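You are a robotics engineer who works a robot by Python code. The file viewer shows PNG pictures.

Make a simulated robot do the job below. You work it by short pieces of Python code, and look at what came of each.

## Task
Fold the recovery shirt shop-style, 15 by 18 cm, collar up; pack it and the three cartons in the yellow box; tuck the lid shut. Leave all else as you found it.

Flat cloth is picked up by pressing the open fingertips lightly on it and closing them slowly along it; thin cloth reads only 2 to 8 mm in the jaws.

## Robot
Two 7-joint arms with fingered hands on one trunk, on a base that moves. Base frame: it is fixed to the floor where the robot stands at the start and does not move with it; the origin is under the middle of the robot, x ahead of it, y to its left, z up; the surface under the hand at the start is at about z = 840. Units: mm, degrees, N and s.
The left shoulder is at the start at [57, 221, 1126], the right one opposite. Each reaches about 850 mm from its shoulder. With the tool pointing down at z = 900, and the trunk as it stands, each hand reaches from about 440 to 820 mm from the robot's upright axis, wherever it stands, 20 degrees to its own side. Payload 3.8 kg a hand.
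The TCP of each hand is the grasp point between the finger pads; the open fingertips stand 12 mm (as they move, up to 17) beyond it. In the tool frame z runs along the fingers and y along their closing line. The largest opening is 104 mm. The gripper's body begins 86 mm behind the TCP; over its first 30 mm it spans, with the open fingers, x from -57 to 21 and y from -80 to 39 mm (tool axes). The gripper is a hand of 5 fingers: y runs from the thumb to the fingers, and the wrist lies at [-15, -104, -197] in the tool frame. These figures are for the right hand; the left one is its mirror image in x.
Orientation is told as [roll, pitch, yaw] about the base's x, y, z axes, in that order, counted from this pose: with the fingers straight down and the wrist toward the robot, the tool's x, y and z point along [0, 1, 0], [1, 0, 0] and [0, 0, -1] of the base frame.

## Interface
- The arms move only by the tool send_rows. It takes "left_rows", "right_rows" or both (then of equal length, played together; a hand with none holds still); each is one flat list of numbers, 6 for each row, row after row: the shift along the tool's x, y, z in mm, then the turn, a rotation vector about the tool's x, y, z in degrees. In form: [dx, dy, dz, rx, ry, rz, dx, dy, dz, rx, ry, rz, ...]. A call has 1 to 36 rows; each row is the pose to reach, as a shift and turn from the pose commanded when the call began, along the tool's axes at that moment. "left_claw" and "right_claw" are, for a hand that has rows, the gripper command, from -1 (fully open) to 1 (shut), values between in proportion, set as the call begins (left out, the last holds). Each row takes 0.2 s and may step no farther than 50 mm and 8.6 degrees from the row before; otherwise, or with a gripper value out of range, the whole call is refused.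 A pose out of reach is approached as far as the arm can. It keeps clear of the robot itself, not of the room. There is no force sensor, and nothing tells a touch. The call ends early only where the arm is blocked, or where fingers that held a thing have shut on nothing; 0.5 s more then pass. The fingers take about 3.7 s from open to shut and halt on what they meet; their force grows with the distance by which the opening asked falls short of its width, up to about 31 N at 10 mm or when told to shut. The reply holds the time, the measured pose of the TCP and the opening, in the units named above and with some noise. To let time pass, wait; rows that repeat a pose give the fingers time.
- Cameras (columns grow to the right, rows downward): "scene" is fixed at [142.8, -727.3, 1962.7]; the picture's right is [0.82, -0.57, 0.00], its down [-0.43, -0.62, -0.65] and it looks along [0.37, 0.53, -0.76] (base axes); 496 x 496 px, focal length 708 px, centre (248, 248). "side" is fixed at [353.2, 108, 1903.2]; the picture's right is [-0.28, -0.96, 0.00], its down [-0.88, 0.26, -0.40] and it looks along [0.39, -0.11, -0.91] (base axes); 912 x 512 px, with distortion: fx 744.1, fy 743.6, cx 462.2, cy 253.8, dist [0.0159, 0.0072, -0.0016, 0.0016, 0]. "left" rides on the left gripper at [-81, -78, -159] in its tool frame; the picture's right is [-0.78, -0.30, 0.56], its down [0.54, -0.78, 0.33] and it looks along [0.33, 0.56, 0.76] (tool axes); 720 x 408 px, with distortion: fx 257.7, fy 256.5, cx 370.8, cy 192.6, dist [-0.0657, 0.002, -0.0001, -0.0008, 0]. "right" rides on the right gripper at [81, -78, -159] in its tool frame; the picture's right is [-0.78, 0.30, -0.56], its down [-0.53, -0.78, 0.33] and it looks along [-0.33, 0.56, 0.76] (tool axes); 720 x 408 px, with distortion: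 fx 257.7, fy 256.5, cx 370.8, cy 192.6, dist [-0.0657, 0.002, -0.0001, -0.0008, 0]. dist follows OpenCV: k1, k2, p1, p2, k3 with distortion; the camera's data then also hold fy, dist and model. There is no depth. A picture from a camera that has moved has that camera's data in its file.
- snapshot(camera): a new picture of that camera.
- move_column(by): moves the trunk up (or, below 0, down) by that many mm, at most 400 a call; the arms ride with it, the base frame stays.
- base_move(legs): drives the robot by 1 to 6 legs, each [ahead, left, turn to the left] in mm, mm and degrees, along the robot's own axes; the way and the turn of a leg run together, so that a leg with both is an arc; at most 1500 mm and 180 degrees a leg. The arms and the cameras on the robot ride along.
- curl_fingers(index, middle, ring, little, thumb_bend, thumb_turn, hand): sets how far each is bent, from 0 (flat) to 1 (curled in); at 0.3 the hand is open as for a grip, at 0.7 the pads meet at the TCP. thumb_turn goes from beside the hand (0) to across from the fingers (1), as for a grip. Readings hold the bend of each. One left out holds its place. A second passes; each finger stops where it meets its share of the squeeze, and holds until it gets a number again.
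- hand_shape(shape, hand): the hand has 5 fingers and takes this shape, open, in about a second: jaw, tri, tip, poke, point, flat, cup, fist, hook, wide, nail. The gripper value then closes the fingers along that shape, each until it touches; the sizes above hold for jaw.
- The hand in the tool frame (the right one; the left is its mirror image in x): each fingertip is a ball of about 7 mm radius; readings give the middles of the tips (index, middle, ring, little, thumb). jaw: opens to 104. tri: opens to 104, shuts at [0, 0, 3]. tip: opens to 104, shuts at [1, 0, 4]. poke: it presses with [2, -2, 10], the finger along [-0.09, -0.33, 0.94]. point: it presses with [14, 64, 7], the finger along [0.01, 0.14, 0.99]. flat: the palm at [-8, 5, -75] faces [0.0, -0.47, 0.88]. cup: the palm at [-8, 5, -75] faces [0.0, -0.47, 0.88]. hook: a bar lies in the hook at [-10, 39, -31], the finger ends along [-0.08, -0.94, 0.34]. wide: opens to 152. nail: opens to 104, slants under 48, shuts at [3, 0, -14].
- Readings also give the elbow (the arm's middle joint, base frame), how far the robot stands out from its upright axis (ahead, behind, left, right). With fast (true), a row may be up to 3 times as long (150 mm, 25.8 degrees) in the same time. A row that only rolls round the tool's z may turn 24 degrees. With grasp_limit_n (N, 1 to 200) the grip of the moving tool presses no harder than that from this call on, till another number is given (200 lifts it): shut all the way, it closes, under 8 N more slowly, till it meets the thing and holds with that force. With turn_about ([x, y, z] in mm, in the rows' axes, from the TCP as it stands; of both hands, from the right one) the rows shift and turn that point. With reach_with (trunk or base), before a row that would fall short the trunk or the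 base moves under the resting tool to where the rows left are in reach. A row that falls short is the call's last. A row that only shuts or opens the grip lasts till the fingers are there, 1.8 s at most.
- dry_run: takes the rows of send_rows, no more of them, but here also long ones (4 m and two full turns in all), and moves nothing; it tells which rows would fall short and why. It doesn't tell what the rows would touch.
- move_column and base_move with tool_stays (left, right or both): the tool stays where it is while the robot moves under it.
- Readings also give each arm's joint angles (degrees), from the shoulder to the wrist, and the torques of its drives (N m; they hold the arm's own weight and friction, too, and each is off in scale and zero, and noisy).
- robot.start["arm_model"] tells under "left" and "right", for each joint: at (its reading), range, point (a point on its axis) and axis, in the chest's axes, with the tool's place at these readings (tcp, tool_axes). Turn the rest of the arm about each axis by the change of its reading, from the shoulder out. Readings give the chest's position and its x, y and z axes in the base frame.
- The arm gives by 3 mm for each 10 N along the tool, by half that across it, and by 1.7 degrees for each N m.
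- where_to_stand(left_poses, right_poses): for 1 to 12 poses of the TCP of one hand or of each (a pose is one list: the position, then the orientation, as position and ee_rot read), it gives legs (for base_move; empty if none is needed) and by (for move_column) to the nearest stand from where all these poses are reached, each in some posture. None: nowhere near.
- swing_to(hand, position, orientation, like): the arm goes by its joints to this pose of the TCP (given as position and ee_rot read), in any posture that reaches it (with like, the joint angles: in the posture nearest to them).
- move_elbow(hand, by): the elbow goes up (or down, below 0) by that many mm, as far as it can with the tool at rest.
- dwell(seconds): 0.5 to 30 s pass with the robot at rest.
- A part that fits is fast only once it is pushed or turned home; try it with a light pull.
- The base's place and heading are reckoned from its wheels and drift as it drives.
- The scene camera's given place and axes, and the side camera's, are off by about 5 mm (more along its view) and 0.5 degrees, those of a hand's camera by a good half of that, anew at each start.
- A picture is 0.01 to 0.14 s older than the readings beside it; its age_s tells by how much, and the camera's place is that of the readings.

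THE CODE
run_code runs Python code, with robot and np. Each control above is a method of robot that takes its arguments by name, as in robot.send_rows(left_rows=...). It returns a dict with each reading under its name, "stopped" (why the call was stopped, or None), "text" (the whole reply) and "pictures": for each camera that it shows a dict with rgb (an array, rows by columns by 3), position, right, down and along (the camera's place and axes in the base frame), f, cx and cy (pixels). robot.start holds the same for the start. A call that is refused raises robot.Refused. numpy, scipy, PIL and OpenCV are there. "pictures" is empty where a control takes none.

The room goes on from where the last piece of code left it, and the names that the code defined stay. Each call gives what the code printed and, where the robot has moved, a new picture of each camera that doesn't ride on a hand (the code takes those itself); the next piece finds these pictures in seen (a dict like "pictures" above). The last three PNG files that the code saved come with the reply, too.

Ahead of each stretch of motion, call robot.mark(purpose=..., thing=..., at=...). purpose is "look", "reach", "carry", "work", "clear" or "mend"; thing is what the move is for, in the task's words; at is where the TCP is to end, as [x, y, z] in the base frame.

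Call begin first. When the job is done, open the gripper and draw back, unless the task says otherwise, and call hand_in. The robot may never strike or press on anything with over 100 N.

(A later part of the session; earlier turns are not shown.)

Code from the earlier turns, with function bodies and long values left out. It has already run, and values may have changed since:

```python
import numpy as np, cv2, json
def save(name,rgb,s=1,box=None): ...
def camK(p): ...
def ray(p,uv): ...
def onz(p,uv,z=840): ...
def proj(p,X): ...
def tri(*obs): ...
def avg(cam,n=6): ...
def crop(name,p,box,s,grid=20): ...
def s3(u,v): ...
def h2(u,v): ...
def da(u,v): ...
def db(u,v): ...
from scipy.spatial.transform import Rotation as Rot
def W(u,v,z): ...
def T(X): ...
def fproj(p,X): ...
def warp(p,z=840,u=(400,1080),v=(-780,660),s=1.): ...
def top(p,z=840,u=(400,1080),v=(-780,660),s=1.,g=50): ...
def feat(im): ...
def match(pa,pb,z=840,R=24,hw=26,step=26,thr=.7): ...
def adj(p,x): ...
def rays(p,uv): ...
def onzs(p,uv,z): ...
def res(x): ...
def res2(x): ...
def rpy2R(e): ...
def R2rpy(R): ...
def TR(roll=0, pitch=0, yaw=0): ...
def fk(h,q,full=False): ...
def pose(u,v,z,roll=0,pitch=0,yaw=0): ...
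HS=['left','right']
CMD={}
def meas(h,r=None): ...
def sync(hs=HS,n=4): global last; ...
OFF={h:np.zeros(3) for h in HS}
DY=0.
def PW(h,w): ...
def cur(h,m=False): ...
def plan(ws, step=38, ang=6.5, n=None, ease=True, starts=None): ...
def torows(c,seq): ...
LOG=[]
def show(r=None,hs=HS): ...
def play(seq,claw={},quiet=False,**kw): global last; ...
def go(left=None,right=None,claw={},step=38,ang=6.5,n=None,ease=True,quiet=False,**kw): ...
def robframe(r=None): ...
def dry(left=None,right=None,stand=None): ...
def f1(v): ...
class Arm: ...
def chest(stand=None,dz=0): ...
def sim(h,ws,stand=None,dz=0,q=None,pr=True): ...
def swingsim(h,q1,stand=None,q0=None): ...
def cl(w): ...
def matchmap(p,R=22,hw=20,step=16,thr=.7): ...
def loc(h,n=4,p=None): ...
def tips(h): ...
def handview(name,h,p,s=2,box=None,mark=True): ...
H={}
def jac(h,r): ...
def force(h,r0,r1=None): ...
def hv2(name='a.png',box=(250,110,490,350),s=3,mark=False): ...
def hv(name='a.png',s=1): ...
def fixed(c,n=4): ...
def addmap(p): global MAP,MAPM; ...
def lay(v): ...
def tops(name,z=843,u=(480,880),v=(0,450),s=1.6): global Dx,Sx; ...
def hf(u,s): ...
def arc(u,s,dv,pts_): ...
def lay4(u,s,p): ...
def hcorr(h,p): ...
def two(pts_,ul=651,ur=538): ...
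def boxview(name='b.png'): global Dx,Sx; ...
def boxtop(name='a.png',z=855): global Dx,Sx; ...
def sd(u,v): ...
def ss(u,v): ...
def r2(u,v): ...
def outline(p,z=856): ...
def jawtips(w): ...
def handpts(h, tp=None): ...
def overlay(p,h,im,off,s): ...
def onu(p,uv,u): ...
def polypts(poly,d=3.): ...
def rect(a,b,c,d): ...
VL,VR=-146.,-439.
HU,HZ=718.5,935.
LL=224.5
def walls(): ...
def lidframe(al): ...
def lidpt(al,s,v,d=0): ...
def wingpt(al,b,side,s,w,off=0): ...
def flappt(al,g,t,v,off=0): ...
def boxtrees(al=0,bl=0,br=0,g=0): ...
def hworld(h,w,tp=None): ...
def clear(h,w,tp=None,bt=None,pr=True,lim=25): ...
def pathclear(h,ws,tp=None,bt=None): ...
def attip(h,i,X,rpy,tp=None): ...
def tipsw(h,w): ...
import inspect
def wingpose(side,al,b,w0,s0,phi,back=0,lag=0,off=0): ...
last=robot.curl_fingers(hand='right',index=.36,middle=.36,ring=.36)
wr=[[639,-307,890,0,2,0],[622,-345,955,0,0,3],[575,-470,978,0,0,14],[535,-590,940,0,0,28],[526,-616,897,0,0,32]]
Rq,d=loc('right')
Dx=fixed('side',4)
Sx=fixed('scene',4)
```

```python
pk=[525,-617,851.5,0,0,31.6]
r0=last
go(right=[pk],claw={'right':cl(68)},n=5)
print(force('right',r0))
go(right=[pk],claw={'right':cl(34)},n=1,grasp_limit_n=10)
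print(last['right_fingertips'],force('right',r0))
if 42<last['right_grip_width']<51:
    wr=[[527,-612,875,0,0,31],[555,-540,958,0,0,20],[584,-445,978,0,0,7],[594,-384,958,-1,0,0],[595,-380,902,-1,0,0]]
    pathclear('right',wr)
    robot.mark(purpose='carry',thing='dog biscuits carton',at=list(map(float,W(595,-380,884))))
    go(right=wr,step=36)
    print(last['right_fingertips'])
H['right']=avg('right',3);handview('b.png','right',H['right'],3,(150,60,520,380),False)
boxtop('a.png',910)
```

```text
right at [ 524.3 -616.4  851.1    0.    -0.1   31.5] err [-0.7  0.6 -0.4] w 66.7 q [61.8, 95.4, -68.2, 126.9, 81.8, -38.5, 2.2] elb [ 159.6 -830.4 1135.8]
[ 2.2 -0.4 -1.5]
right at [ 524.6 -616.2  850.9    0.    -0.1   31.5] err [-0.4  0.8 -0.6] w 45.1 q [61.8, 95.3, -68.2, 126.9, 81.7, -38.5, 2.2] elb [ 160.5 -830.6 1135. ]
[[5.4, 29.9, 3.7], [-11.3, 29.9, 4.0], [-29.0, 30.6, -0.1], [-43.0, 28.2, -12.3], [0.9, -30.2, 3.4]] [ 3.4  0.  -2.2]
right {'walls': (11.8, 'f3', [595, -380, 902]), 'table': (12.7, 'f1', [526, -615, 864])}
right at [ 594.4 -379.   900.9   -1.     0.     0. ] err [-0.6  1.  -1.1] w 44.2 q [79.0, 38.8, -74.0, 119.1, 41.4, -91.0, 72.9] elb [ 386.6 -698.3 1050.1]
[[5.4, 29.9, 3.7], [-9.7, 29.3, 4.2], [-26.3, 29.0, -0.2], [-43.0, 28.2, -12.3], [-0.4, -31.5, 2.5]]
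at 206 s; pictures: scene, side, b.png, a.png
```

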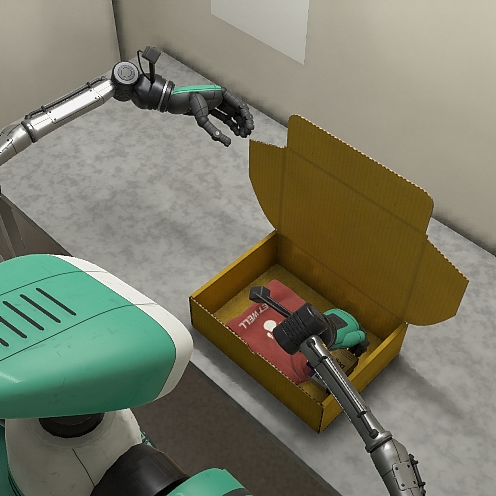

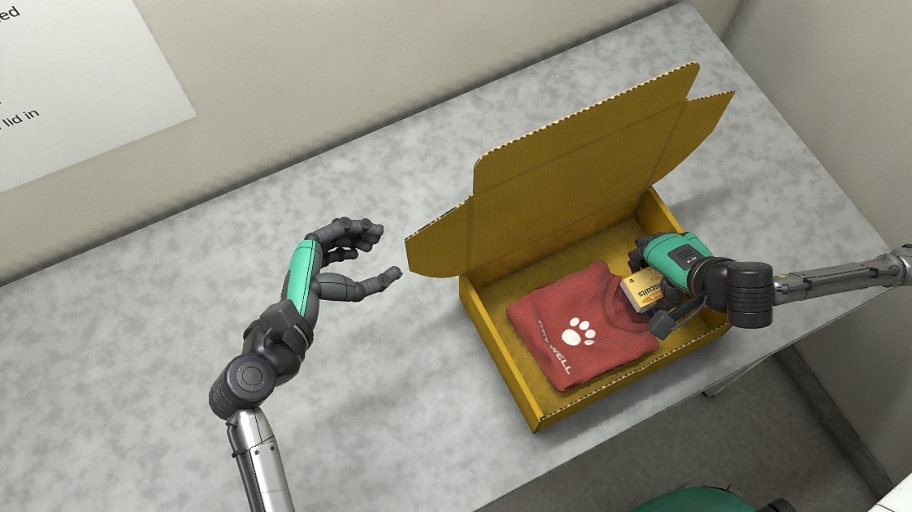

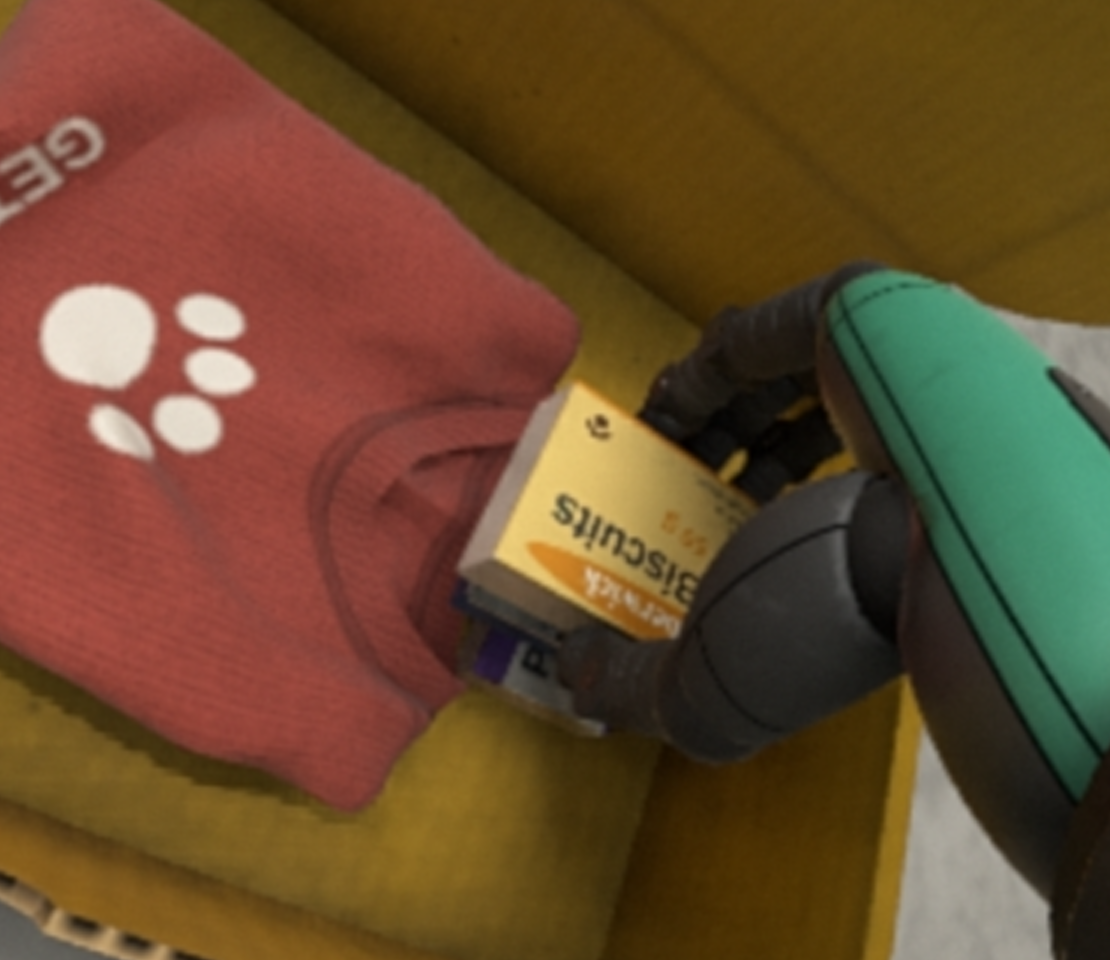

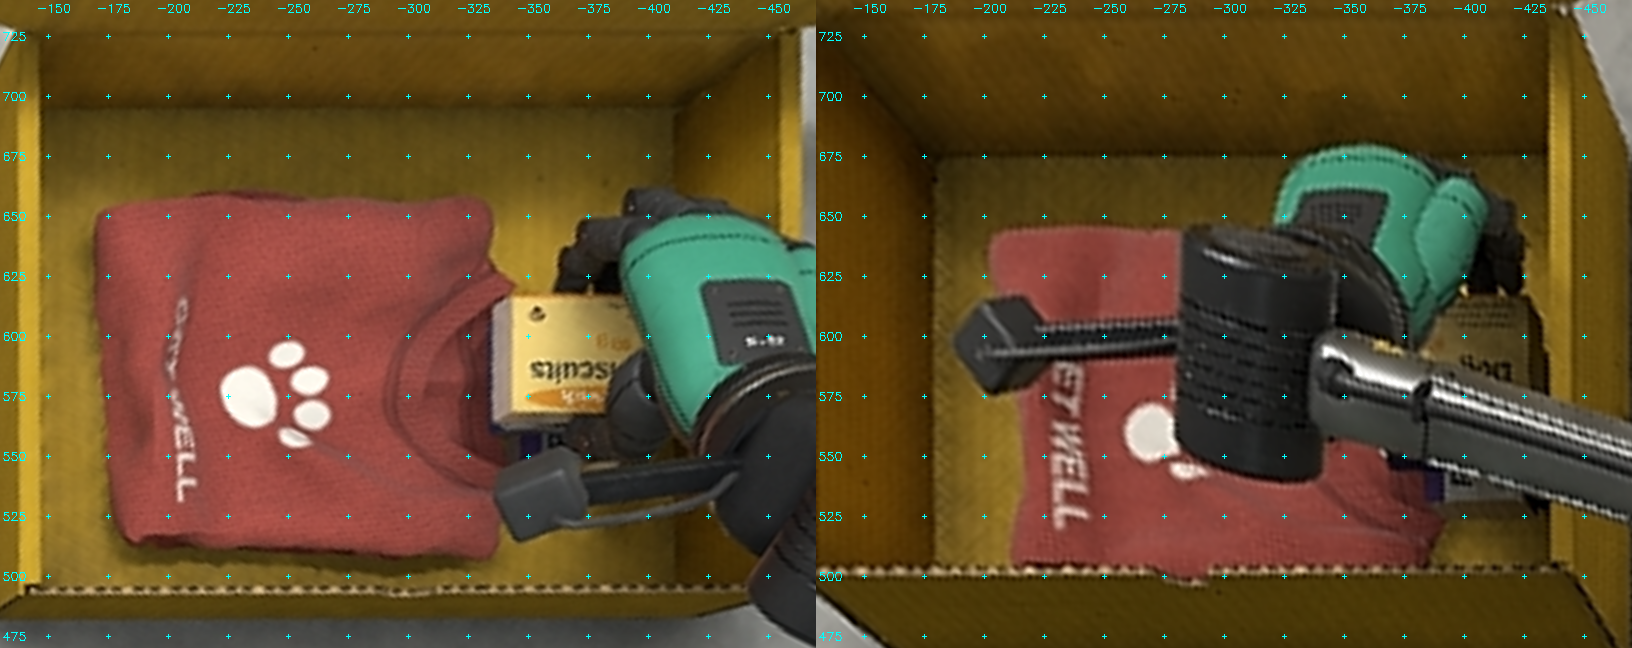

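```python
r0=last
pl=[596,-379,884.8,0,0,0]
go(right=[pl],n=3)
print(force('right',r0))
robot.mark(purpose='clear',thing='dog biscuits carton',at=list(map(float,W(596,-385,960))))
go(right=[pl],claw={'right':cl(64)},n=1)
H['right']=avg('right',3);handview('b.png','right',H['right'],3,(150,60,520,380),False)
boxtop('a.png',892)
```

```text
right at [ 595.5 -377.9  885.5   -0.3    0.     0. ] err [-0.5  1.1  0.7] w 44.2 q [77.2, 39.0, -74.8, 118.5, 39.5, -88.9, 73.3] elb [ 383.1 -699.6 1042.1]
[-1.1 -2.1  4.3]
right at [ 595.7 -377.7  883.9   -0.3    0.1    0. ] err [-0.3  1.3 -0.9] w 65.1 q [77.1, 39.0, -74.8, 118.5, 39.5, -88.8, 73.4] elb [ 383.1 -699.6 1042.1]
at 208 s; pictures: scene, side, b.png, a.png
```

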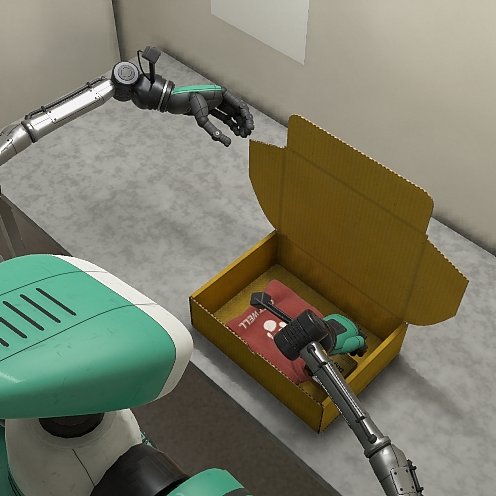

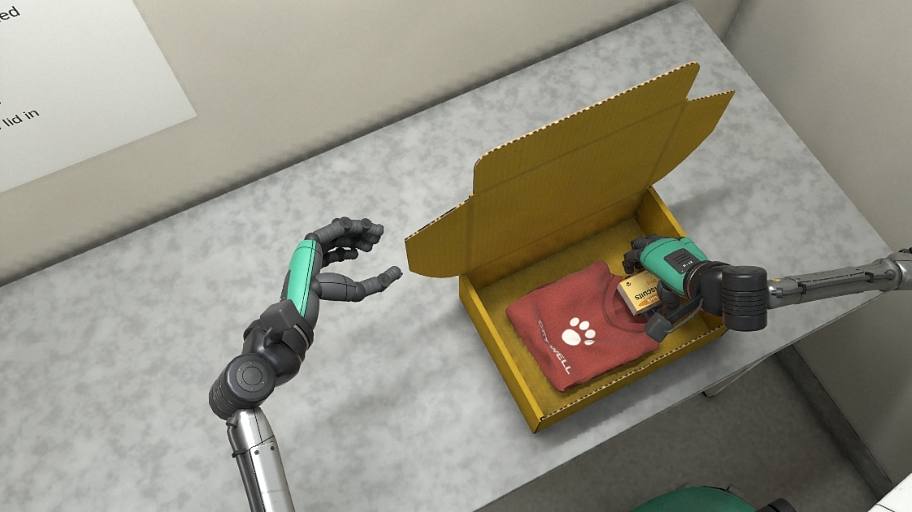

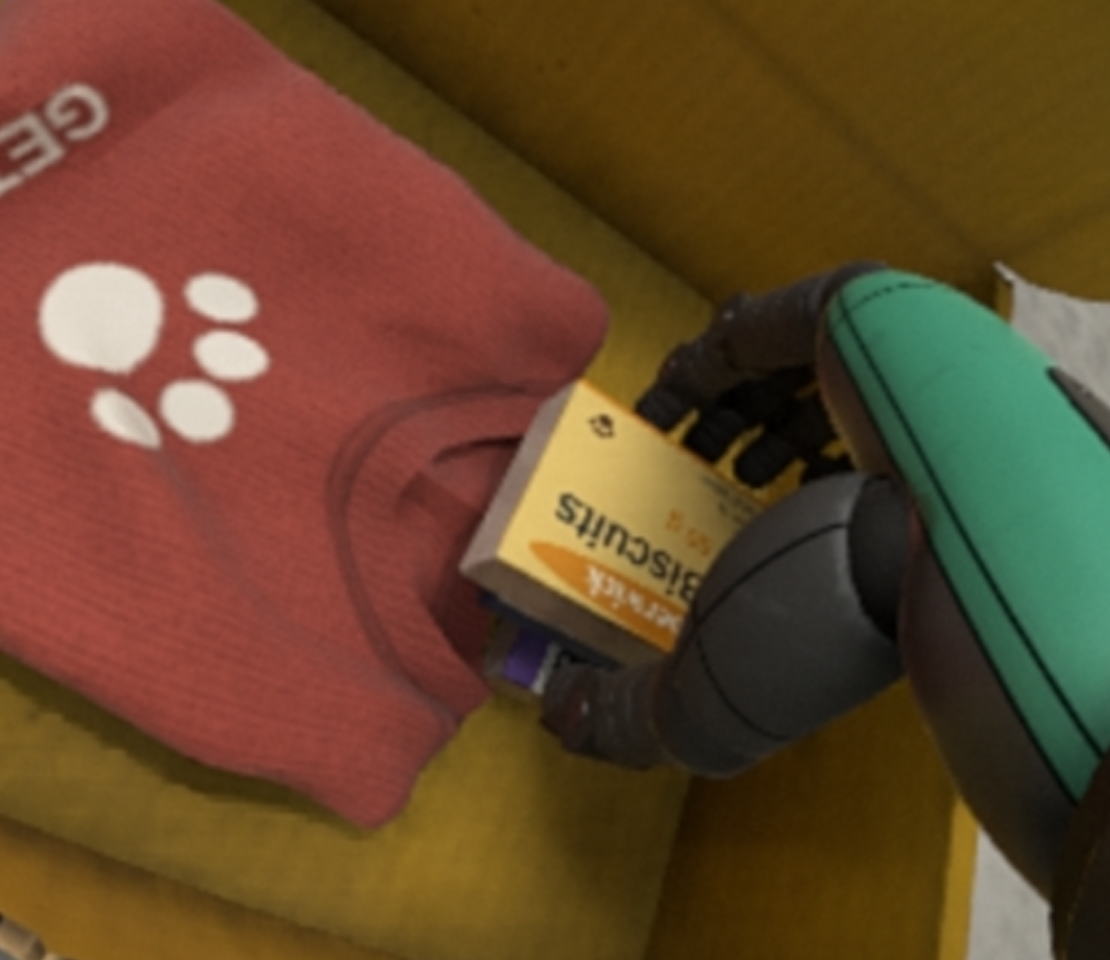

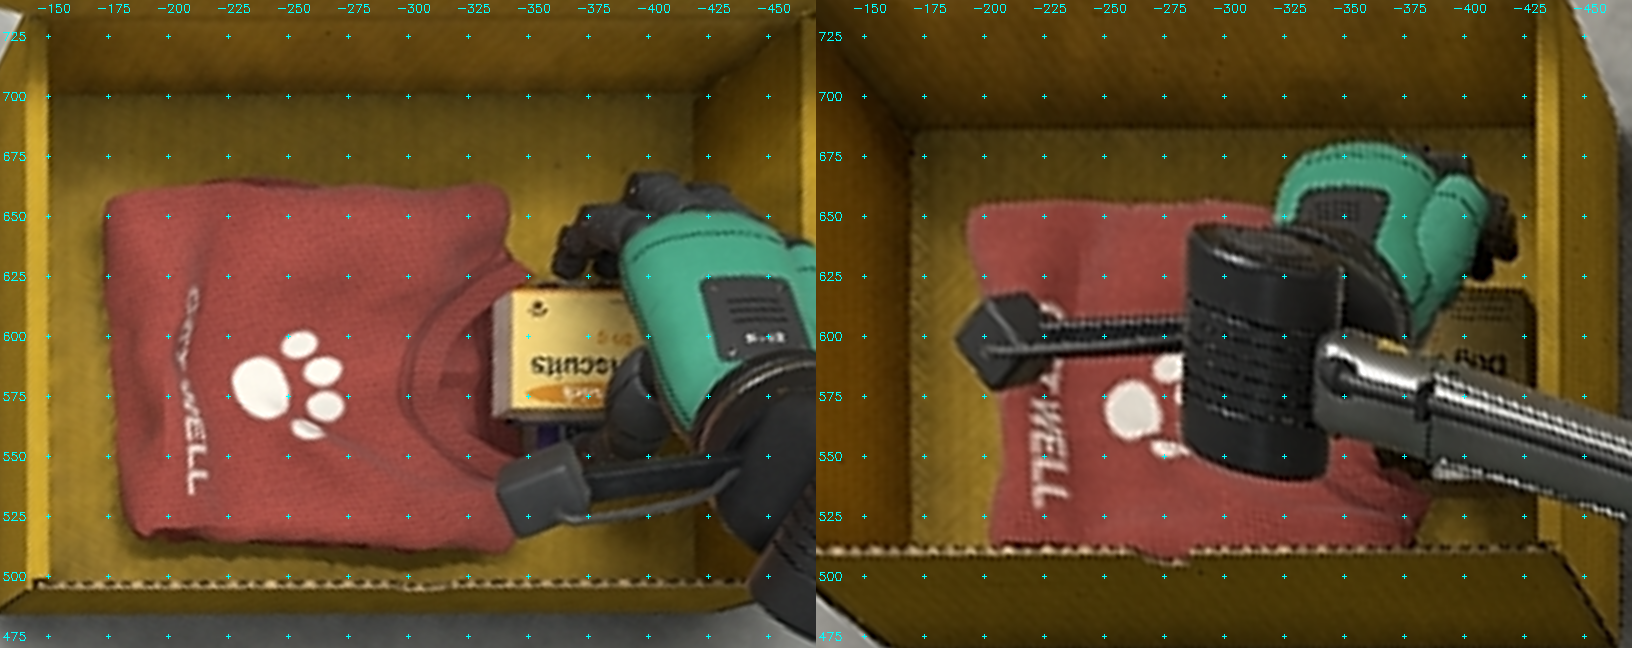

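```python
ST=[(0,0),(0,20),(0,40),(0,60),(0,80),(0,95),(12,95),(24,94),(34,93)]
for phi in (20,30,40):
    ws=[wingpose(1,al,b,66,152,phi) for al,b in ST]
    print('phi',phi);sim('left',ws)
    print(dry(left=ws))
```

```text
phi 20
[ 718  -80 1087  -70    0    0] e0 m53(j5) [ 58  54 -26  82 111 -56  30] elb [ 311  132 1025] wr [ 619  107 1139]
[ 696  -84 1087  -70    0   20] e0 m35(j4) [ 42  68 -21 109  84 -35  70] elb [ 245  171 1042] wr [ 537   56 1139]
[ 676  -95 1087  -70    0   40] e0 m17(j4) [ 29  51  -5 127  36 -57 104] elb [245 131 963] wr [ 478  -20 1139]
[ 661 -113 1087  -70    0   60] e0 m9(j4) [ 30  21 -10 135  -3 -82 103] elb [281   6 882] wr [ 449 -111 1139]
[ 654 -135 1087  -70    0   80] e0 m14(j4) [ 31  -2 -21 130 -44 -90 103] elb [ 290 -118  868] wr [ 452 -208 1139]
[ 653 -152 1087  -70    0   95] e0 m13(j2) [ 36 -10 -28 119 -65 -97 111] elb [ 306 -158  884] wr [ 477 -276 1139]
[ 623 -152 1070  -82    1   95] e0 m18(j2) [ 24  -5 -33 125 -72 -88 125] elb [ 250 -136  853] wr [ 439 -276 1084]
[ 597 -151 1047  -94    2   94] e0 m17(j4) [ 12   1 -35 127 -81 -79 144] elb [ 193 -109  837] wr [ 412 -271 1021]
[ 579 -149 1024 -104    2   92] e0 m9(j7) [  7   8 -37 125 -89 -77 163] elb [168 -72 835] wr [ 400 -267  964]
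every row is in reach
left fingertips at the last pose, as now bent (base frame): [[598.0, -17.0, 1029.0], [602.0, -17.0, 1013.0], [603.0, -17.0, 996.0], [594.0, -18.0, 978.0], [611.0, -71.0, 1025.0]]
phi 30
[ 718  -80 1087  -60    0    0] e0 m53(j5) [ 70  59 -40  83 111 -56  31] elb [ 311  146 1065] wr [ 619   95 1172]
[ 696  -84 1087  -60    0   20] e0 m36(j4) [ 57  70 -33 108  81 -43  72] elb [ 257  174 1069] wr [ 541   45 1172]
[ 676  -95 1087  -60    0   40] e0 m19(j4) [ 44  63 -20 125  43 -61 108] elb [ 259  161 1028] wr [ 486  -29 1172]
[ 661 -113 1087  -60    0   60] e0 m12(j4) [ 45  39 -21 132  11 -93 114] elb [313  80 952] wr [ 459 -117 1172]
[ 654 -135 1087  -60    0   80] e0 m16(j2) [ 37  -7 -19 127 -45 -99  92] elb [ 316 -141  886] wr [ 464 -210 1172]
[ 653 -152 1087  -60    0   95] e0 m9(j2) [  41  -14  -25  116  -64 -104  101] elb [ 326 -177  903] wr [ 489 -275 1172]
[ 623 -152 1070  -72    1   95] e0 m14(j2) [ 28  -9 -31 125 -68 -96 114] elb [ 271 -156  865] wr [ 445 -275 1118]
[ 597 -151 1047  -84    2   94] e0 m14(j4) [ 15  -3 -34 130 -75 -85 130] elb [ 207 -126  840] wr [ 410 -270 1055]
[ 579 -149 1024  -94    2   92] e0 m15(j4) [  6   3 -36 129 -83 -77 148] elb [161 -99 834] wr [ 392 -266  998]
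every row is in reach
left fingertips at the last pose, as now bent (base frame): [[599.0, -17.0, 1029.0], [600.0, -17.0, 1012.0], [598.0, -18.0, 995.0], [586.0, -20.0, 979.0], [611.0, -71.0, 1025.0]]
phi 40
[ 718  -80 1087  -50    0    0] e0 m58(j6) [ 81  61 -52  84 106 -57  33] elb [ 316  148 1093] wr [ 619   77 1201]
[ 696  -84 1087  -50    0   20] e0 m37(j4) [ 68  68 -41 107  77 -53  72] elb [ 275  169 1082] wr [ 547   28 1201]
[ 676  -95 1087  -50    0   40] e0 m22(j4) [ 60  64 -32 122  48 -71 104] elb [ 282  160 1057] wr [ 497  -43 1201]
[ 661 -113 1087  -50    0   60] e0 m17(j4) [ 67  52 -41 127  29 -97 124] elb [ 331  124 1043] wr [ 475 -126 1201]
[ 654 -135 1087  -50    0   80] e9 m0(j6) [  93   45  -71  122   32 -115  151] elb [ 384   89 1114] wr [ 482 -213 1201]
[ 653 -152 1087  -50    0   95] e37 m0(j6) [ 118   33  -97  111   54 -115  172] elb [ 403   40 1208] wr [ 506 -273 1201]
[ 623 -152 1070  -62    1   95] e13 m0(j6) [  42    2  -35  123  -53 -115  112] elb [ 335 -102  896] wr [ 455 -273 1150]
[ 597 -151 1047  -74    2   94] e0 m13(j4) [ 19  -7 -33 131 -70 -92 118] elb [ 228 -146  848] wr [ 414 -269 1089]
[ 579 -149 1024  -84    2   92] e0 m11(j4) [  8  -1 -35 133 -77 -82 134] elb [ 172 -117  835] wr [ 390 -265 1032]
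every row is in reach
left fingertips at the last pose, as now bent (base frame): [[600.0, -17.0, 1028.0], [599.0, -18.0, 1011.0], [593.0, -19.0, 995.0], [579.0, -21.0, 981.0], [611.0, -71.0, 1024.0]]
at 208 s; pictures: scene, side
```

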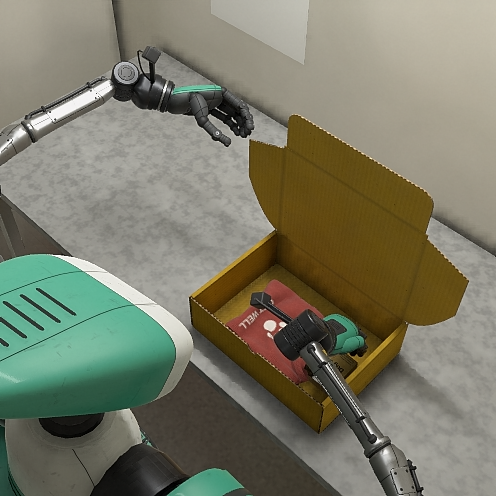

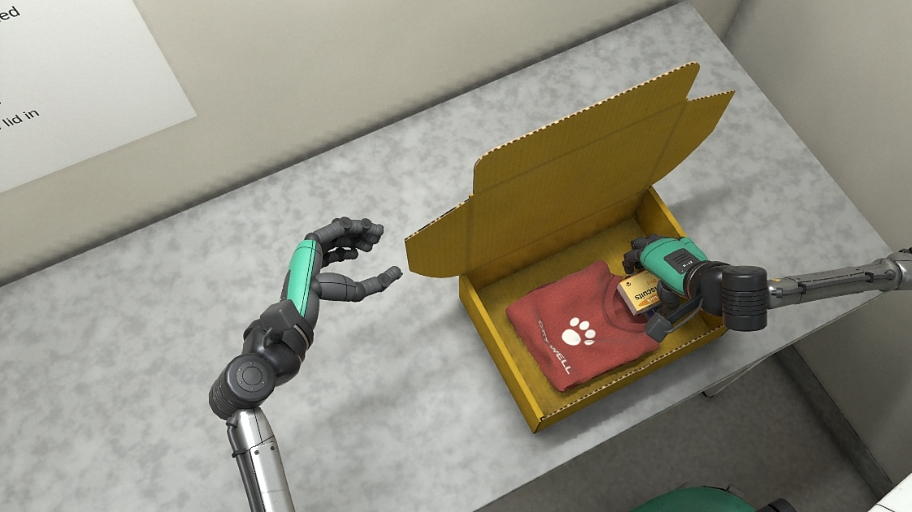

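```python
def Ry(a): return Rot.from_euler('y',a,degrees=True).as_matrix()
def rwing(al,b,op=64,w=63,s=150,off=8.5,roll=72,yaw=None,turn=.5):
    yaw=np.interp(b,[0,95],[-8,-25]) if yaw is None else yaw
    R=Ry(-al*turn)@rpy2R([roll,0,yaw]);X=wingpt(al,b,-1,np.array(float(s)),np.array(float(w)),off)
    return list(X-R@jawtips(op)[0])+list(R2rpy(R))
def hh(wl,wr,tl,tr):
    A,ra,Na=hworld('left',wl,tl);B,rb,Nb=hworld('right',wr,tr)
    D=np.linalg.norm(A[:,None]-B[None],axis=2)-ra[:,None]-rb[None];i,j=np.unravel_index(D.argmin(),D.shape)
    return round(D.min()),str(Na[i]),str(Nb[j])
PHI=28
S3=[(0,0,0),(0,20,5),(0,40,20),(0,60,42),(0,80,68),(0,95,96),(12,95,97),(24,94,96),(33,93,95)]
WL=[];WR=[]
for al,bl,br in S3:
    bt=boxtrees(al,bl,br,0);wl=wingpose(1,al,bl,66,152,PHI);wr=rwing(al,br);WL.append(wl);WR.append(wr)
    print(al,bl,br,hh(wl,wr,jawtips(3),jawtips(64)))
    clear('left',wl,jawtips(3),bt);clear('right',wr,jawtips(64),bt)
sim('right',WR)
# flap
def rflap(al,g,op=104,t=55,v=-405,roll=55,pitch=0,yaw=0,off=9):
    R=Ry(pitch)@rpy2R([roll,0,yaw]);X=flappt(al,g,np.array(float(t)),np.array(float(v)),off)
    return list(X-R@jawtips(op)[4])+list(R2rpy(R))
WF=[]
for g,t,pi in [(0,62,10),(25,62,10),(50,60,8),(75,57,5),(95,53,0),(112,48,0)]:
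    w=rflap(33,g,t=t,pitch=pi);WF.append(w);print(g,hh(WL[-1],w,jawtips(3),jawtips(104)));clear('right',w,jawtips(104),boxtrees(33,92,90,g),lim=60)
sim('right',WF,q=sim('right',WR,pr=False)[1])
```

```text
0 0 0 (400, 'thumb', 'thumb')
[ 718  -80 1087  -62    0    0] {'wingL': (0.3, 'f0')}
[ 687 -502 1080   72    0   -8] {'wingR': (-0.9, 'f2')}
0 20 5 (391, 'thumb', 'thumb')
[ 696  -84 1087  -62    0   20] {'wingL': (0.3, 'f0')}
[ 682 -502 1080   72    0   -9] {'wingR': (-0.3, 'f1')}
0 40 20 (372, 'thumb', 'thumb')
[ 676  -95 1087  -62    0   40] {'wingL': (0.3, 'f0')}
[ 665 -498 1080   72    0  -12] {'wingR': (0.1, 'f0')}
0 60 42 (330, 'thumb', 'thumb')
[ 661 -113 1087  -62    0   60] {'wingL': (0.3, 'f0')}
[ 643 -486 1080   72    0  -16] {'wingR': (0.1, 'f0')}
0 80 68 (235, 'wrist', 'thumb')
[ 654 -135 1087  -62    0   80] {'wingL': (0.3, 'f0')}
[ 625 -462 1080   72    0  -20] {'wingR': (0.1, 'f0')}
0 95 96 (141, 'wrist', 'thumb')
[ 653 -152 1087  -62    0   95] {'wingL': (0.3, 'f0')}
[ 617 -429 1080   72    0  -25] {'wingR': (0.1, 'f0')}
12 95 97 (136, 'wrist', 'thumb')
[ 623 -152 1070  -74    1   95] {'wingL': (0.3, 'f0')}
[ 588 -428 1060   75   -5  -25] {'wingR': (0.1, 'f0')}
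24 94 96 (139, 'wrist', 'thumb')
[ 597 -151 1047  -86    2   94] {'wingL': (0.3, 'f0')}
[ 563 -429 1034   77  -11  -25] {'wingR': (0.1, 'f0')}
33 93 95 (142, 'wrist', 'thumb')
[ 580 -149 1027  -95    2   93] {'wingL': (0.3, 'f0')}
[ 549 -430 1011   79  -15  -26] {'wingR': (0.1, 'f0')}
[ 687 -502 1080   72    0   -8] e0 m39(j4) [ 47  62 -25 105 100 -38  52] elb [ 264 -790 1027] wr [ 556 -677 1129]
[ 682 -502 1080   72    0   -9] e0 m37(j4) [ 41  58 -17 107  93 -42  55] elb [ 262 -780 1004] wr [ 548 -674 1129]
[ 665 -498 1080   72    0  -12] e0 m31(j4) [ 35  60 -12 113  87 -40  63] elb [ 245 -786 1002] wr [ 524 -665 1129]
[ 643 -486 1080   72    0  -16] e0 m22(j4) [ 28  63  -9 122  75 -37  78] elb [ 225 -796 1009] wr [ 490 -642 1129]
[ 625 -462 1080   72    0  -20] e0 m13(j4) [ 25  58  -6 131  57 -44  93] elb [ 224 -782  982] wr [ 459 -605 1129]
[ 617 -429 1080   72    0  -25] e0 m8(j4) [ 27  44  -9 136  39 -57  99] elb [ 245 -738  934] wr [ 440 -558 1129]
[ 588 -428 1060   75   -5  -25] e0 m1(j4) [ 12  39  -3 143  32 -50  92] elb [ 192 -718  899] wr [ 407 -557 1090]
[ 563 -429 1034   77  -11  -25] e21 m0(j4) [ -3  33   0 144  28 -38  83] elb [ 130 -697  882] wr [ 386 -562 1038]
[ 549 -430 1011   79  -15  -26] e15 m0(j4) [-12  30   0 144  29 -26  74] elb [  88 -684  882] wr [ 369 -562 1002]
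0 (216, 'cam', 'thumb')
[ 629 -407 1171   55   10    0] {'lid': (53.6, 'thumb'), 'flap': (0.1, 'thumb')}
25 (197, 'cam', 'thumb')
[ 608 -407 1155   55   10    0] {'lid': (44.8, 'f3'), 'wingR': (44.8, 'f3'), 'flap': (0.1, 'thumb')}
50 (185, 'cam', 'thumb')
[ 597 -407 1133   55    8    0] {'lid': (26.4, 'f3'), 'wingR': (26.4, 'f3'), 'flap': (-0.0, 'thumb')}
75 (182, 'cam', 'thumb')
[ 599 -407 1111   55    5    0] {'lid': (18.9, 'f3'), 'wingR': (18.9, 'f3'), 'flap': (0.0, 'thumb')}
95 (184, 'wrist', 'thumb')
[ 609 -407 1099   55    0    0] {'lid': (25.3, 'thumb'), 'wingR': (25.3, 'f3'), 'flap': (0.1, 'thumb')}
112 (189, 'wrist', 'thumb')
[ 621 -407 1091   55    0    0] {'lid': (12.9, 'thumb'), 'wingR': (13.1, 'thumb'), 'flap': (0.0, 'thumb')}
[ 629 -407 1171   55   10    0] e0 m39(j4) [ 78  48 -34 105  88 -75  73] elb [ 357 -742 1075] wr [ 543 -577 1291]
[ 608 -407 1155   55   10    0] e0 m32(j4) [ 75  53 -35 112  89 -72  76] elb [ 337 -760 1072] wr [ 521 -577 1274]
[ 597 -407 1133   55    8    0] e0 m27(j4) [ 69  56 -33 117  87 -68  75] elb [ 319 -771 1061] wr [ 507 -577 1249]
[ 599 -407 1111   55    5    0] e0 m24(j4) [ 63  57 -31 120  84 -63  73] elb [ 307 -775 1047] wr [ 503 -577 1222]
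[ 609 -407 1099   55    0    0] e0 m23(j4) [ 58  57 -29 121  80 -59  70] elb [ 300 -774 1034] wr [ 503 -577 1202]
[ 621 -407 1091   55    0    0] e0 m26(j4) [ 58  55 -29 118  79 -59  68] elb [ 306 -767 1027] wr [ 516 -577 1194]
at 208 s; pictures: none, as the robot has not moved
```

```python
WR=[]
for al,bl,br in S3:
    wr=rwing(al,br,yaw=np.interp(br,[0,95],[-5,0]),turn=0,roll=70);WR.append(wr);clear('right',wr,jawtips(64),boxtrees(al,bl,br,0))
_,qR=sim('right',WR)
def sdl(w,tp,al):   # signed distance of the hand to the lid's outer face
    X,r,N_=hworld('right',w,tp);e,n=lidframe(al);Y=X-[HU,0,HZ];s=Y@e;d=-(Y@n)-r-1.5
    m=(s>0)&(s<LL+2)&(X[:,1]>VR-3)&(N_!='thumb');i=np.where(m)[0][d[m].argmin()];return d[i],str(N_[i]),s[i].round()
from scipy.optimize import brentq
def cage(al,g,t,v,roll,pitch,gap=0):
    op=brentq(lambda op:sdl(rflap(al,g,op,t,v,roll,pitch),jawtips(op),al)[0]-gap,10,160)
    return rflap(al,g,op,t,v,roll,pitch),op
WC=[]
for al,t,ro,pi in [(33,48,55,0),(45,48,50,-8),(58,48,45,-18),(68,48,40,-26),(74,46,38,-31)]:
    w,op=cage(al,110,t,-395,ro,pi);WC.append(w);print(al,round(op),sdl(w,jawtips(op),al));clear('right',w,jawtips(op),boxtrees(al,90,90,110),lim=40)
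sim('right',WC,q=sim('right',WF,q=qR,pr=False)[1])
print(dry(left=WL,right=WR))
```

```text
[ 687 -504 1081   70    0   -5] {'wingR': (-0.5, 'f1')}
[ 682 -505 1081   70    0   -5] {'wingR': (0.0, 'f1')}
[ 665 -504 1081   70    0   -4] {'wingR': (0.1, 'f0')}
[ 643 -495 1081   70    0   -3] {'wingR': (0.1, 'f0')}
[ 624 -475 1081   70    0   -1] {'wingR': (0.1, 'f0')}
[ 616 -446 1081   70    0    0] {'wingR': (0.1, 'f0')}
[ 586 -445 1064   70    0    0] {'wingR': (0.1, 'f0')}
[ 560 -446 1042   70    0    0] {'wingR': (0.1, 'f0')}
[ 544 -448 1022   70    0    0] {'wingR': (0.1, 'f0')}
[ 687 -504 1081   70    0   -5] e0 m42(j4) [ 48  59 -24 102 101 -44  47] elb [ 274 -783 1021] wr [ 566 -684 1136]
[ 682 -505 1081   70    0   -5] e0 m41(j4) [ 43  54 -15 103  95 -50  48] elb [ 276 -769  995] wr [ 561 -685 1136]
[ 665 -504 1081   70    0   -4] e0 m38(j4) [ 38  52  -9 106  94 -53  49] elb [ 267 -766  983] wr [ 547 -686 1136]
[ 643 -495 1081   70    0   -3] e0 m33(j4) [ 34  53  -6 111  94 -53  50] elb [ 254 -769  977] wr [ 529 -679 1136]
[ 624 -475 1081   70    0   -1] e0 m28(j4) [ 32  54  -5 116  93 -52  53] elb [ 247 -771  976] wr [ 514 -662 1136]
[ 616 -446 1081   70    0    0] e0 m26(j4) [ 34  54 -10 118  90 -50  57] elb [ 254 -769  978] wr [ 510 -636 1136]
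[ 586 -445 1064   70    0    0] e0 m19(j4) [ 24  57  -4 125  91 -46  57] elb [ 221 -781  979] wr [ 480 -635 1119]
[ 560 -446 1042   70    0    0] e0 m14(j4) [ 12  57   3 130  91 -44  55] elb [ 189 -783  971] wr [ 455 -636 1097]
[ 544 -448 1022   70    0    0] e0 m12(j4) [  4  54   8 132  90 -44  52] elb [ 165 -777  958] wr [ 439 -637 1077]
33 68 (np.float64(-5.329070518200751e-15), 'f3', np.float64(150.0))
[ 602 -397 1092   55    0    0] {'lid': (0.0, 'f3'), 'wingR': (1.6, 'f3'), 'flap': (0.1, 'thumb')}
45 72 (np.float64(-1.9539925233402755e-14), 'f3', np.float64(147.0))
[ 574 -397 1062   50   -8    0] {'lid': (0.0, 'f3'), 'wingR': (0.5, 'f3'), 'flap': (0.1, 'thumb')}
58 73 (np.float64(-3.730349362740526e-14), 'f3', np.float64(146.0))
[ 551 -397 1025   45  -18    0] {'lid': (0.1, 'f3'), 'wingR': (0.1, 'f3'), 'flap': (0.1, 'thumb')}
68 74 (np.float64(6.039613253960852e-14), 'f2', np.float64(145.0))
[ 539 -397  993   40  -26    0] {'walls': (28.9, 'thumb'), 'lid': (0.0, 'f2'), 'wingR': (0.6, 'f3'), 'flap': (0.1, 'thumb')}
74 72 (np.float64(4.263256414560601e-14), 'f2', np.float64(146.0))
[ 533 -397  975   38  -31    0] {'walls': (7.7, 'thumb'), 'lid': (0.1, 'f2'), 'wingR': (1.1, 'f3'), 'flap': (0.1, 'thumb')}
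[ 602 -397 1092   55    0    0] e0 m21(j4) [ 57  56 -29 123  77 -59  72] elb [ 300 -771 1027] wr [ 497 -567 1195]
[ 574 -397 1062   50   -8    0] e0 m11(j4) [ 47  62 -26 133  67 -52  73] elb [ 265 -789 1026] wr [ 454 -557 1164]
[ 551 -397 1025   45  -18    0] e0 m1(j4) [ 31  66 -22 143  48 -44  77] elb [ 226 -801 1020] wr [ 411 -546 1117]
[ 539 -397  993   40  -26    0] e42 m0(j4) [ 15  62 -17 144  27 -43  76] elb [ 196 -792  989] wr [ 397 -544 1068]
[ 533 -397  975   38  -31    0] e59 m0(j4) [  4  56 -14 144  17 -41  70] elb [ 167 -775  956] wr [ 385 -541 1033]
every row is in reach
left fingertips at the last pose, as now bent (base frame): [[601.0, -17.0, 1031.0], [602.0, -17.0, 1014.0], [600.0, -18.0, 997.0], [588.0, -19.0, 981.0], [613.0, -70.0, 1027.0]]
right fingertips at the last pose, as now bent (base frame): [[652.0, -327.0, 1028.0], [653.0, -333.0, 1012.0], [655.0, -342.0, 998.0], [659.0, -358.0, 988.0], [574.0, -345.0, 1022.0]]
at 208 s; pictures: scene, side
```

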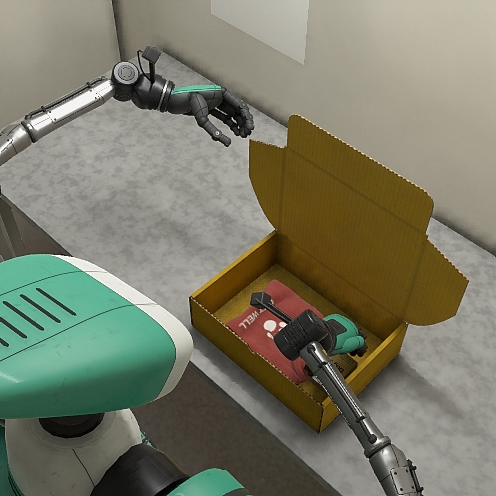

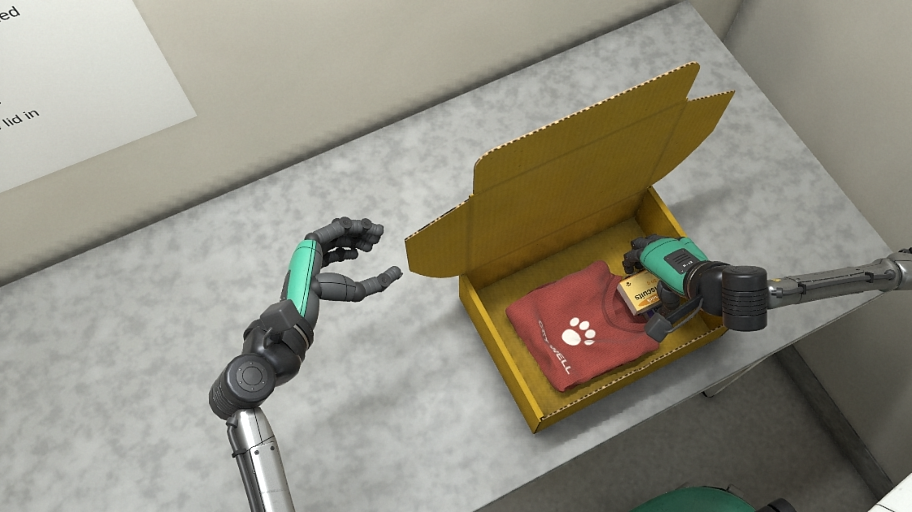

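```python
b0,B0=robframe();print(T(b0),DY)
stand=(T(b0)[0]-92,T(b0)[1],0)
sim('left',WL,stand)
_,qR=sim('right',WR,stand);_,qF=sim('right',WF,stand,q=qR)
WC=[]
for al,t,ro,pi in [(33,48,55,0),(45,48,52,-6),(58,48,49,-15),(68,48,46,-23),(74,46,44,-28)]:
    w,op=cage(al,110,t,-392,ro,pi);WC.append(w);print(al,round(op),sdl(w,jawtips(op),al));clear('right',w,jawtips(op),boxtrees(al,90,90,110),lim=40)
sim('right',WC,stand,q=qF)
save('a.png',cv2.resize(Sx['rgb'].astype(np.uint8),None,fx=2,fy=2))
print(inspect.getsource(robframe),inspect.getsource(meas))
```

```text
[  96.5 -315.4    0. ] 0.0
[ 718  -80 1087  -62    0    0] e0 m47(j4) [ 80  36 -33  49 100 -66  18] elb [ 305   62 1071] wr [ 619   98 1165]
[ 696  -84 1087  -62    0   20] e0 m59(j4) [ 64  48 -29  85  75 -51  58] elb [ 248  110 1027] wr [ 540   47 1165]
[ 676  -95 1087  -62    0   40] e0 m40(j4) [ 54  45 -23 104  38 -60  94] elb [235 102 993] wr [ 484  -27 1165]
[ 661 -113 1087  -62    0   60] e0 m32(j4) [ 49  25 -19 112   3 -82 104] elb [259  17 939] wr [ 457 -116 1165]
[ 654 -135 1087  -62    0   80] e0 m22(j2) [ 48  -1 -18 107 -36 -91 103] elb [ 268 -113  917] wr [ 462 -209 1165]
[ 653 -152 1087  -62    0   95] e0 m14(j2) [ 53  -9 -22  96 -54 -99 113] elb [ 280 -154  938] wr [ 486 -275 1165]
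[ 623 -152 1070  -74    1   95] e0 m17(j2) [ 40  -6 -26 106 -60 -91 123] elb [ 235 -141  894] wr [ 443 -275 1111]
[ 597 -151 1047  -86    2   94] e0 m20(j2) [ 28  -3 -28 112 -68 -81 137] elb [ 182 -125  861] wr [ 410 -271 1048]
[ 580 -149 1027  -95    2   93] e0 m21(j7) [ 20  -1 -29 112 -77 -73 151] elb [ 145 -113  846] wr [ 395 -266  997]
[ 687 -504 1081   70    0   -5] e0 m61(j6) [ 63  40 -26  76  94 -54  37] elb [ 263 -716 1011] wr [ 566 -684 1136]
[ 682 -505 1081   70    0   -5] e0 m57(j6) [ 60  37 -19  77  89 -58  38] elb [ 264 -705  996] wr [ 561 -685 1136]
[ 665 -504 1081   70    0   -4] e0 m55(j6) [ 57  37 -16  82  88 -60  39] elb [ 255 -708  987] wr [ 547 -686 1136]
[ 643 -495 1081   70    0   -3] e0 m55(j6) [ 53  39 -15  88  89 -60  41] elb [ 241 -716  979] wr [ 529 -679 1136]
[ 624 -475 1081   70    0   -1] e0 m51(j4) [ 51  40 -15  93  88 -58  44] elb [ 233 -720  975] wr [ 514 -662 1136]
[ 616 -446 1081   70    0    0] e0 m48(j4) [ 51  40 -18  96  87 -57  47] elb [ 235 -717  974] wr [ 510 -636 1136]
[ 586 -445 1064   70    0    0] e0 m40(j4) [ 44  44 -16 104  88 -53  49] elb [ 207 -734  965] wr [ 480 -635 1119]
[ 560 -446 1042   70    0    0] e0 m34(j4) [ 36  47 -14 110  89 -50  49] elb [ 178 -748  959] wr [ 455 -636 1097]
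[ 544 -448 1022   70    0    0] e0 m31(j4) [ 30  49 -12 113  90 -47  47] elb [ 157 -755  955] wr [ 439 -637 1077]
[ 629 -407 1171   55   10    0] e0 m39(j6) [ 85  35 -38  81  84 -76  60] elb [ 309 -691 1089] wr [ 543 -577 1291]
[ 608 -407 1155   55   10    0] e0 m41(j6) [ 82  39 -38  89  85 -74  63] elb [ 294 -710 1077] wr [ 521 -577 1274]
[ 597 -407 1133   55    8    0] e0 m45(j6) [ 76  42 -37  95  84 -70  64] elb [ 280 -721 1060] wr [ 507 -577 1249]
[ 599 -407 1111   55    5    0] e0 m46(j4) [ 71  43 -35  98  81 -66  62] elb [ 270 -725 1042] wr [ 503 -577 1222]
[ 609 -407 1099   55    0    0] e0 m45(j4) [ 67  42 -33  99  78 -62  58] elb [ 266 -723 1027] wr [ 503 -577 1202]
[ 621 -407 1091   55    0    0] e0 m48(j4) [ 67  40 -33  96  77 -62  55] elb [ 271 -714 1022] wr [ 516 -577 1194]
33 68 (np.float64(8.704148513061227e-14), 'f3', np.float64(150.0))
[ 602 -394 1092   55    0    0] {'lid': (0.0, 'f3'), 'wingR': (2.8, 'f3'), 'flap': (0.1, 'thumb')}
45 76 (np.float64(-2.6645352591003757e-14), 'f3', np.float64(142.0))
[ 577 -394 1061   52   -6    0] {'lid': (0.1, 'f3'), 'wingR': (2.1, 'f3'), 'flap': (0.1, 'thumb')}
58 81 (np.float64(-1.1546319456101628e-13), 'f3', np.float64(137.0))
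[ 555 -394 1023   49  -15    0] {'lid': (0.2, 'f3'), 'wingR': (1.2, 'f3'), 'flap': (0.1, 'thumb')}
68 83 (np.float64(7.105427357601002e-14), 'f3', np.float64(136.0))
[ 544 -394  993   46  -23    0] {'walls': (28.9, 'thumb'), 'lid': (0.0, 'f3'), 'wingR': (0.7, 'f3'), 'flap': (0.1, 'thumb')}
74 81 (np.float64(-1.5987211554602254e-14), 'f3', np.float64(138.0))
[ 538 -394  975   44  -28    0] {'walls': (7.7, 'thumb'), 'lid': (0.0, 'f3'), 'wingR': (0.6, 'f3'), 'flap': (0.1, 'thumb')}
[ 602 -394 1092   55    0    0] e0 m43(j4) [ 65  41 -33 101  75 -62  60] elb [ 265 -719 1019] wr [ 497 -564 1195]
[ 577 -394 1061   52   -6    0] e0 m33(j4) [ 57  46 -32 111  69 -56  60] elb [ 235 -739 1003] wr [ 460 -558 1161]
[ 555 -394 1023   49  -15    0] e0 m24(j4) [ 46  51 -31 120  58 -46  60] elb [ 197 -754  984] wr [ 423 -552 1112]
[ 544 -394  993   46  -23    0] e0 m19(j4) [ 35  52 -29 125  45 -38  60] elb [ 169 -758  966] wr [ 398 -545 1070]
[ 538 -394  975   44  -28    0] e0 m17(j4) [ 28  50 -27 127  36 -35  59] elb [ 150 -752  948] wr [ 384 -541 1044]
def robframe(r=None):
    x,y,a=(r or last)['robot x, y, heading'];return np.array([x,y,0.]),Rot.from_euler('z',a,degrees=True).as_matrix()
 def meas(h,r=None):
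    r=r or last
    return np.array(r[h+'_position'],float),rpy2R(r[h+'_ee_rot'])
at 208 s; pictures: a.png
```

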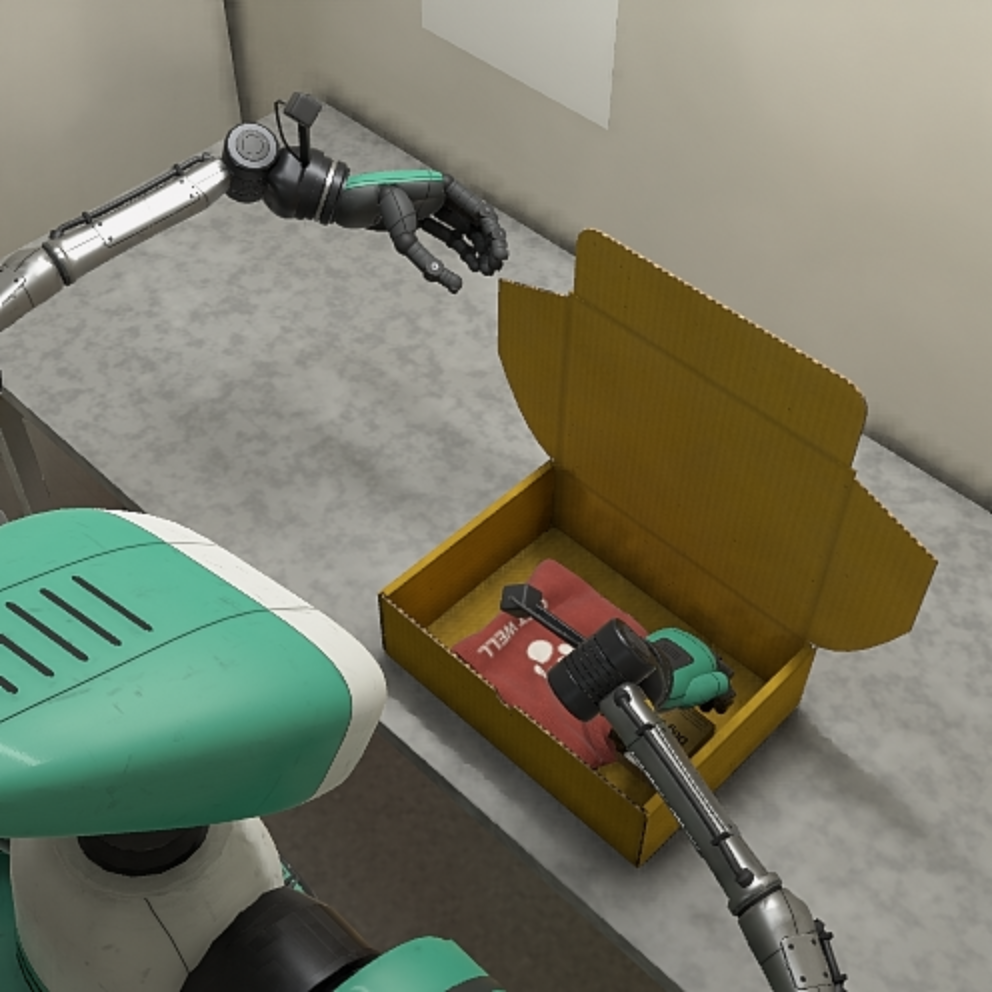

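```python
preR=list(WR[0]);preR[0]+=10;preR[1]-=52;preR[2]+=4
wr=[[596,-379,925,0,0,0],[597,-410,972,10,0,0],[620,-520,1030,38,0,-2],[668,-568,1072,60,0,-4],preR]
pathclear('right',wr);sim('right',wr)
robot.mark(purpose='reach',thing='lid of the yellow box',at=list(map(float,W(*preR[:3]))))
go(right=wr,step=44,ang=7.5,grasp_limit_n=200)
boxtop('a.png')
last=robot.base_move(legs=[[-92,0,0]],tool_stays='both');LOG.append(last);print(last['stopped'])
for h in HS: CMD[h]=meas(h)
show();print(T(robframe()[0]),last['robot x, y, heading'])
```

```text
right {'walls': (12.2, 'f3', [596, -379, 897]), 'wingR': (26.8, 'f0', [697, -556, 1085])}
[ 596 -379  925    0    0    0] e0 m25(j4) [ 87  40 -78 119  48 -89  75] elb [ 391 -704 1083] wr [ 491 -393 1124]
[ 597 -410  972   10    0    0] e0 m21(j4) [ 84  51 -67 123  56 -82  71] elb [ 355 -747 1085] wr [ 492 -458 1166]
[ 620 -520 1030   38    0   -2] e0 m27(j4) [ 61  75 -39 117  88 -55  52] elb [ 240 -815 1088] wr [ 510 -649 1178]
[ 668 -568 1072   60    0   -4] e0 m44(j4) [ 44  65 -15 100 104 -55  39] elb [ 252 -798 1034] wr [ 550 -738 1160]
[ 697 -556 1085   70    0   -5] e0 m50(j4) [ 44  50  -8  94  98 -58  40] elb [ 285 -760  988] wr [ 576 -736 1140]
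right at [ 697.1 -555.4 1084.3   69.9   -0.1   -5. ] err [-0.3  0.7 -0.3] w 65.3 q [62.1, 70.0, -42.3, 94.4, 124.1, -40.2, 31.4] elb [ 260.8 -805.3 1073. ]
None
left at [ 721.   -21.7 1114.6  -65.2    0.3    0.2] err [0. 0. 0.] w 40.0 q [107.3, 41.4, -96.2, 31.4, 159.4, -63.8, 0.2] elb [ 302.3   74.6 1157. ]
right at [ 698.8 -556.3 1083.    69.9   -0.1   -5. ] err [0. 0. 0.] w 65.3 q [74.3, 49.8, -44.5, 67.1, 116.6, -50.4, 25.4] elb [ 256.3 -747.4 1060. ]
[   9.  -318.4    0. ] [66.3, -311.6, 9.9]
at 214 s; pictures: scene, side, a.png
```

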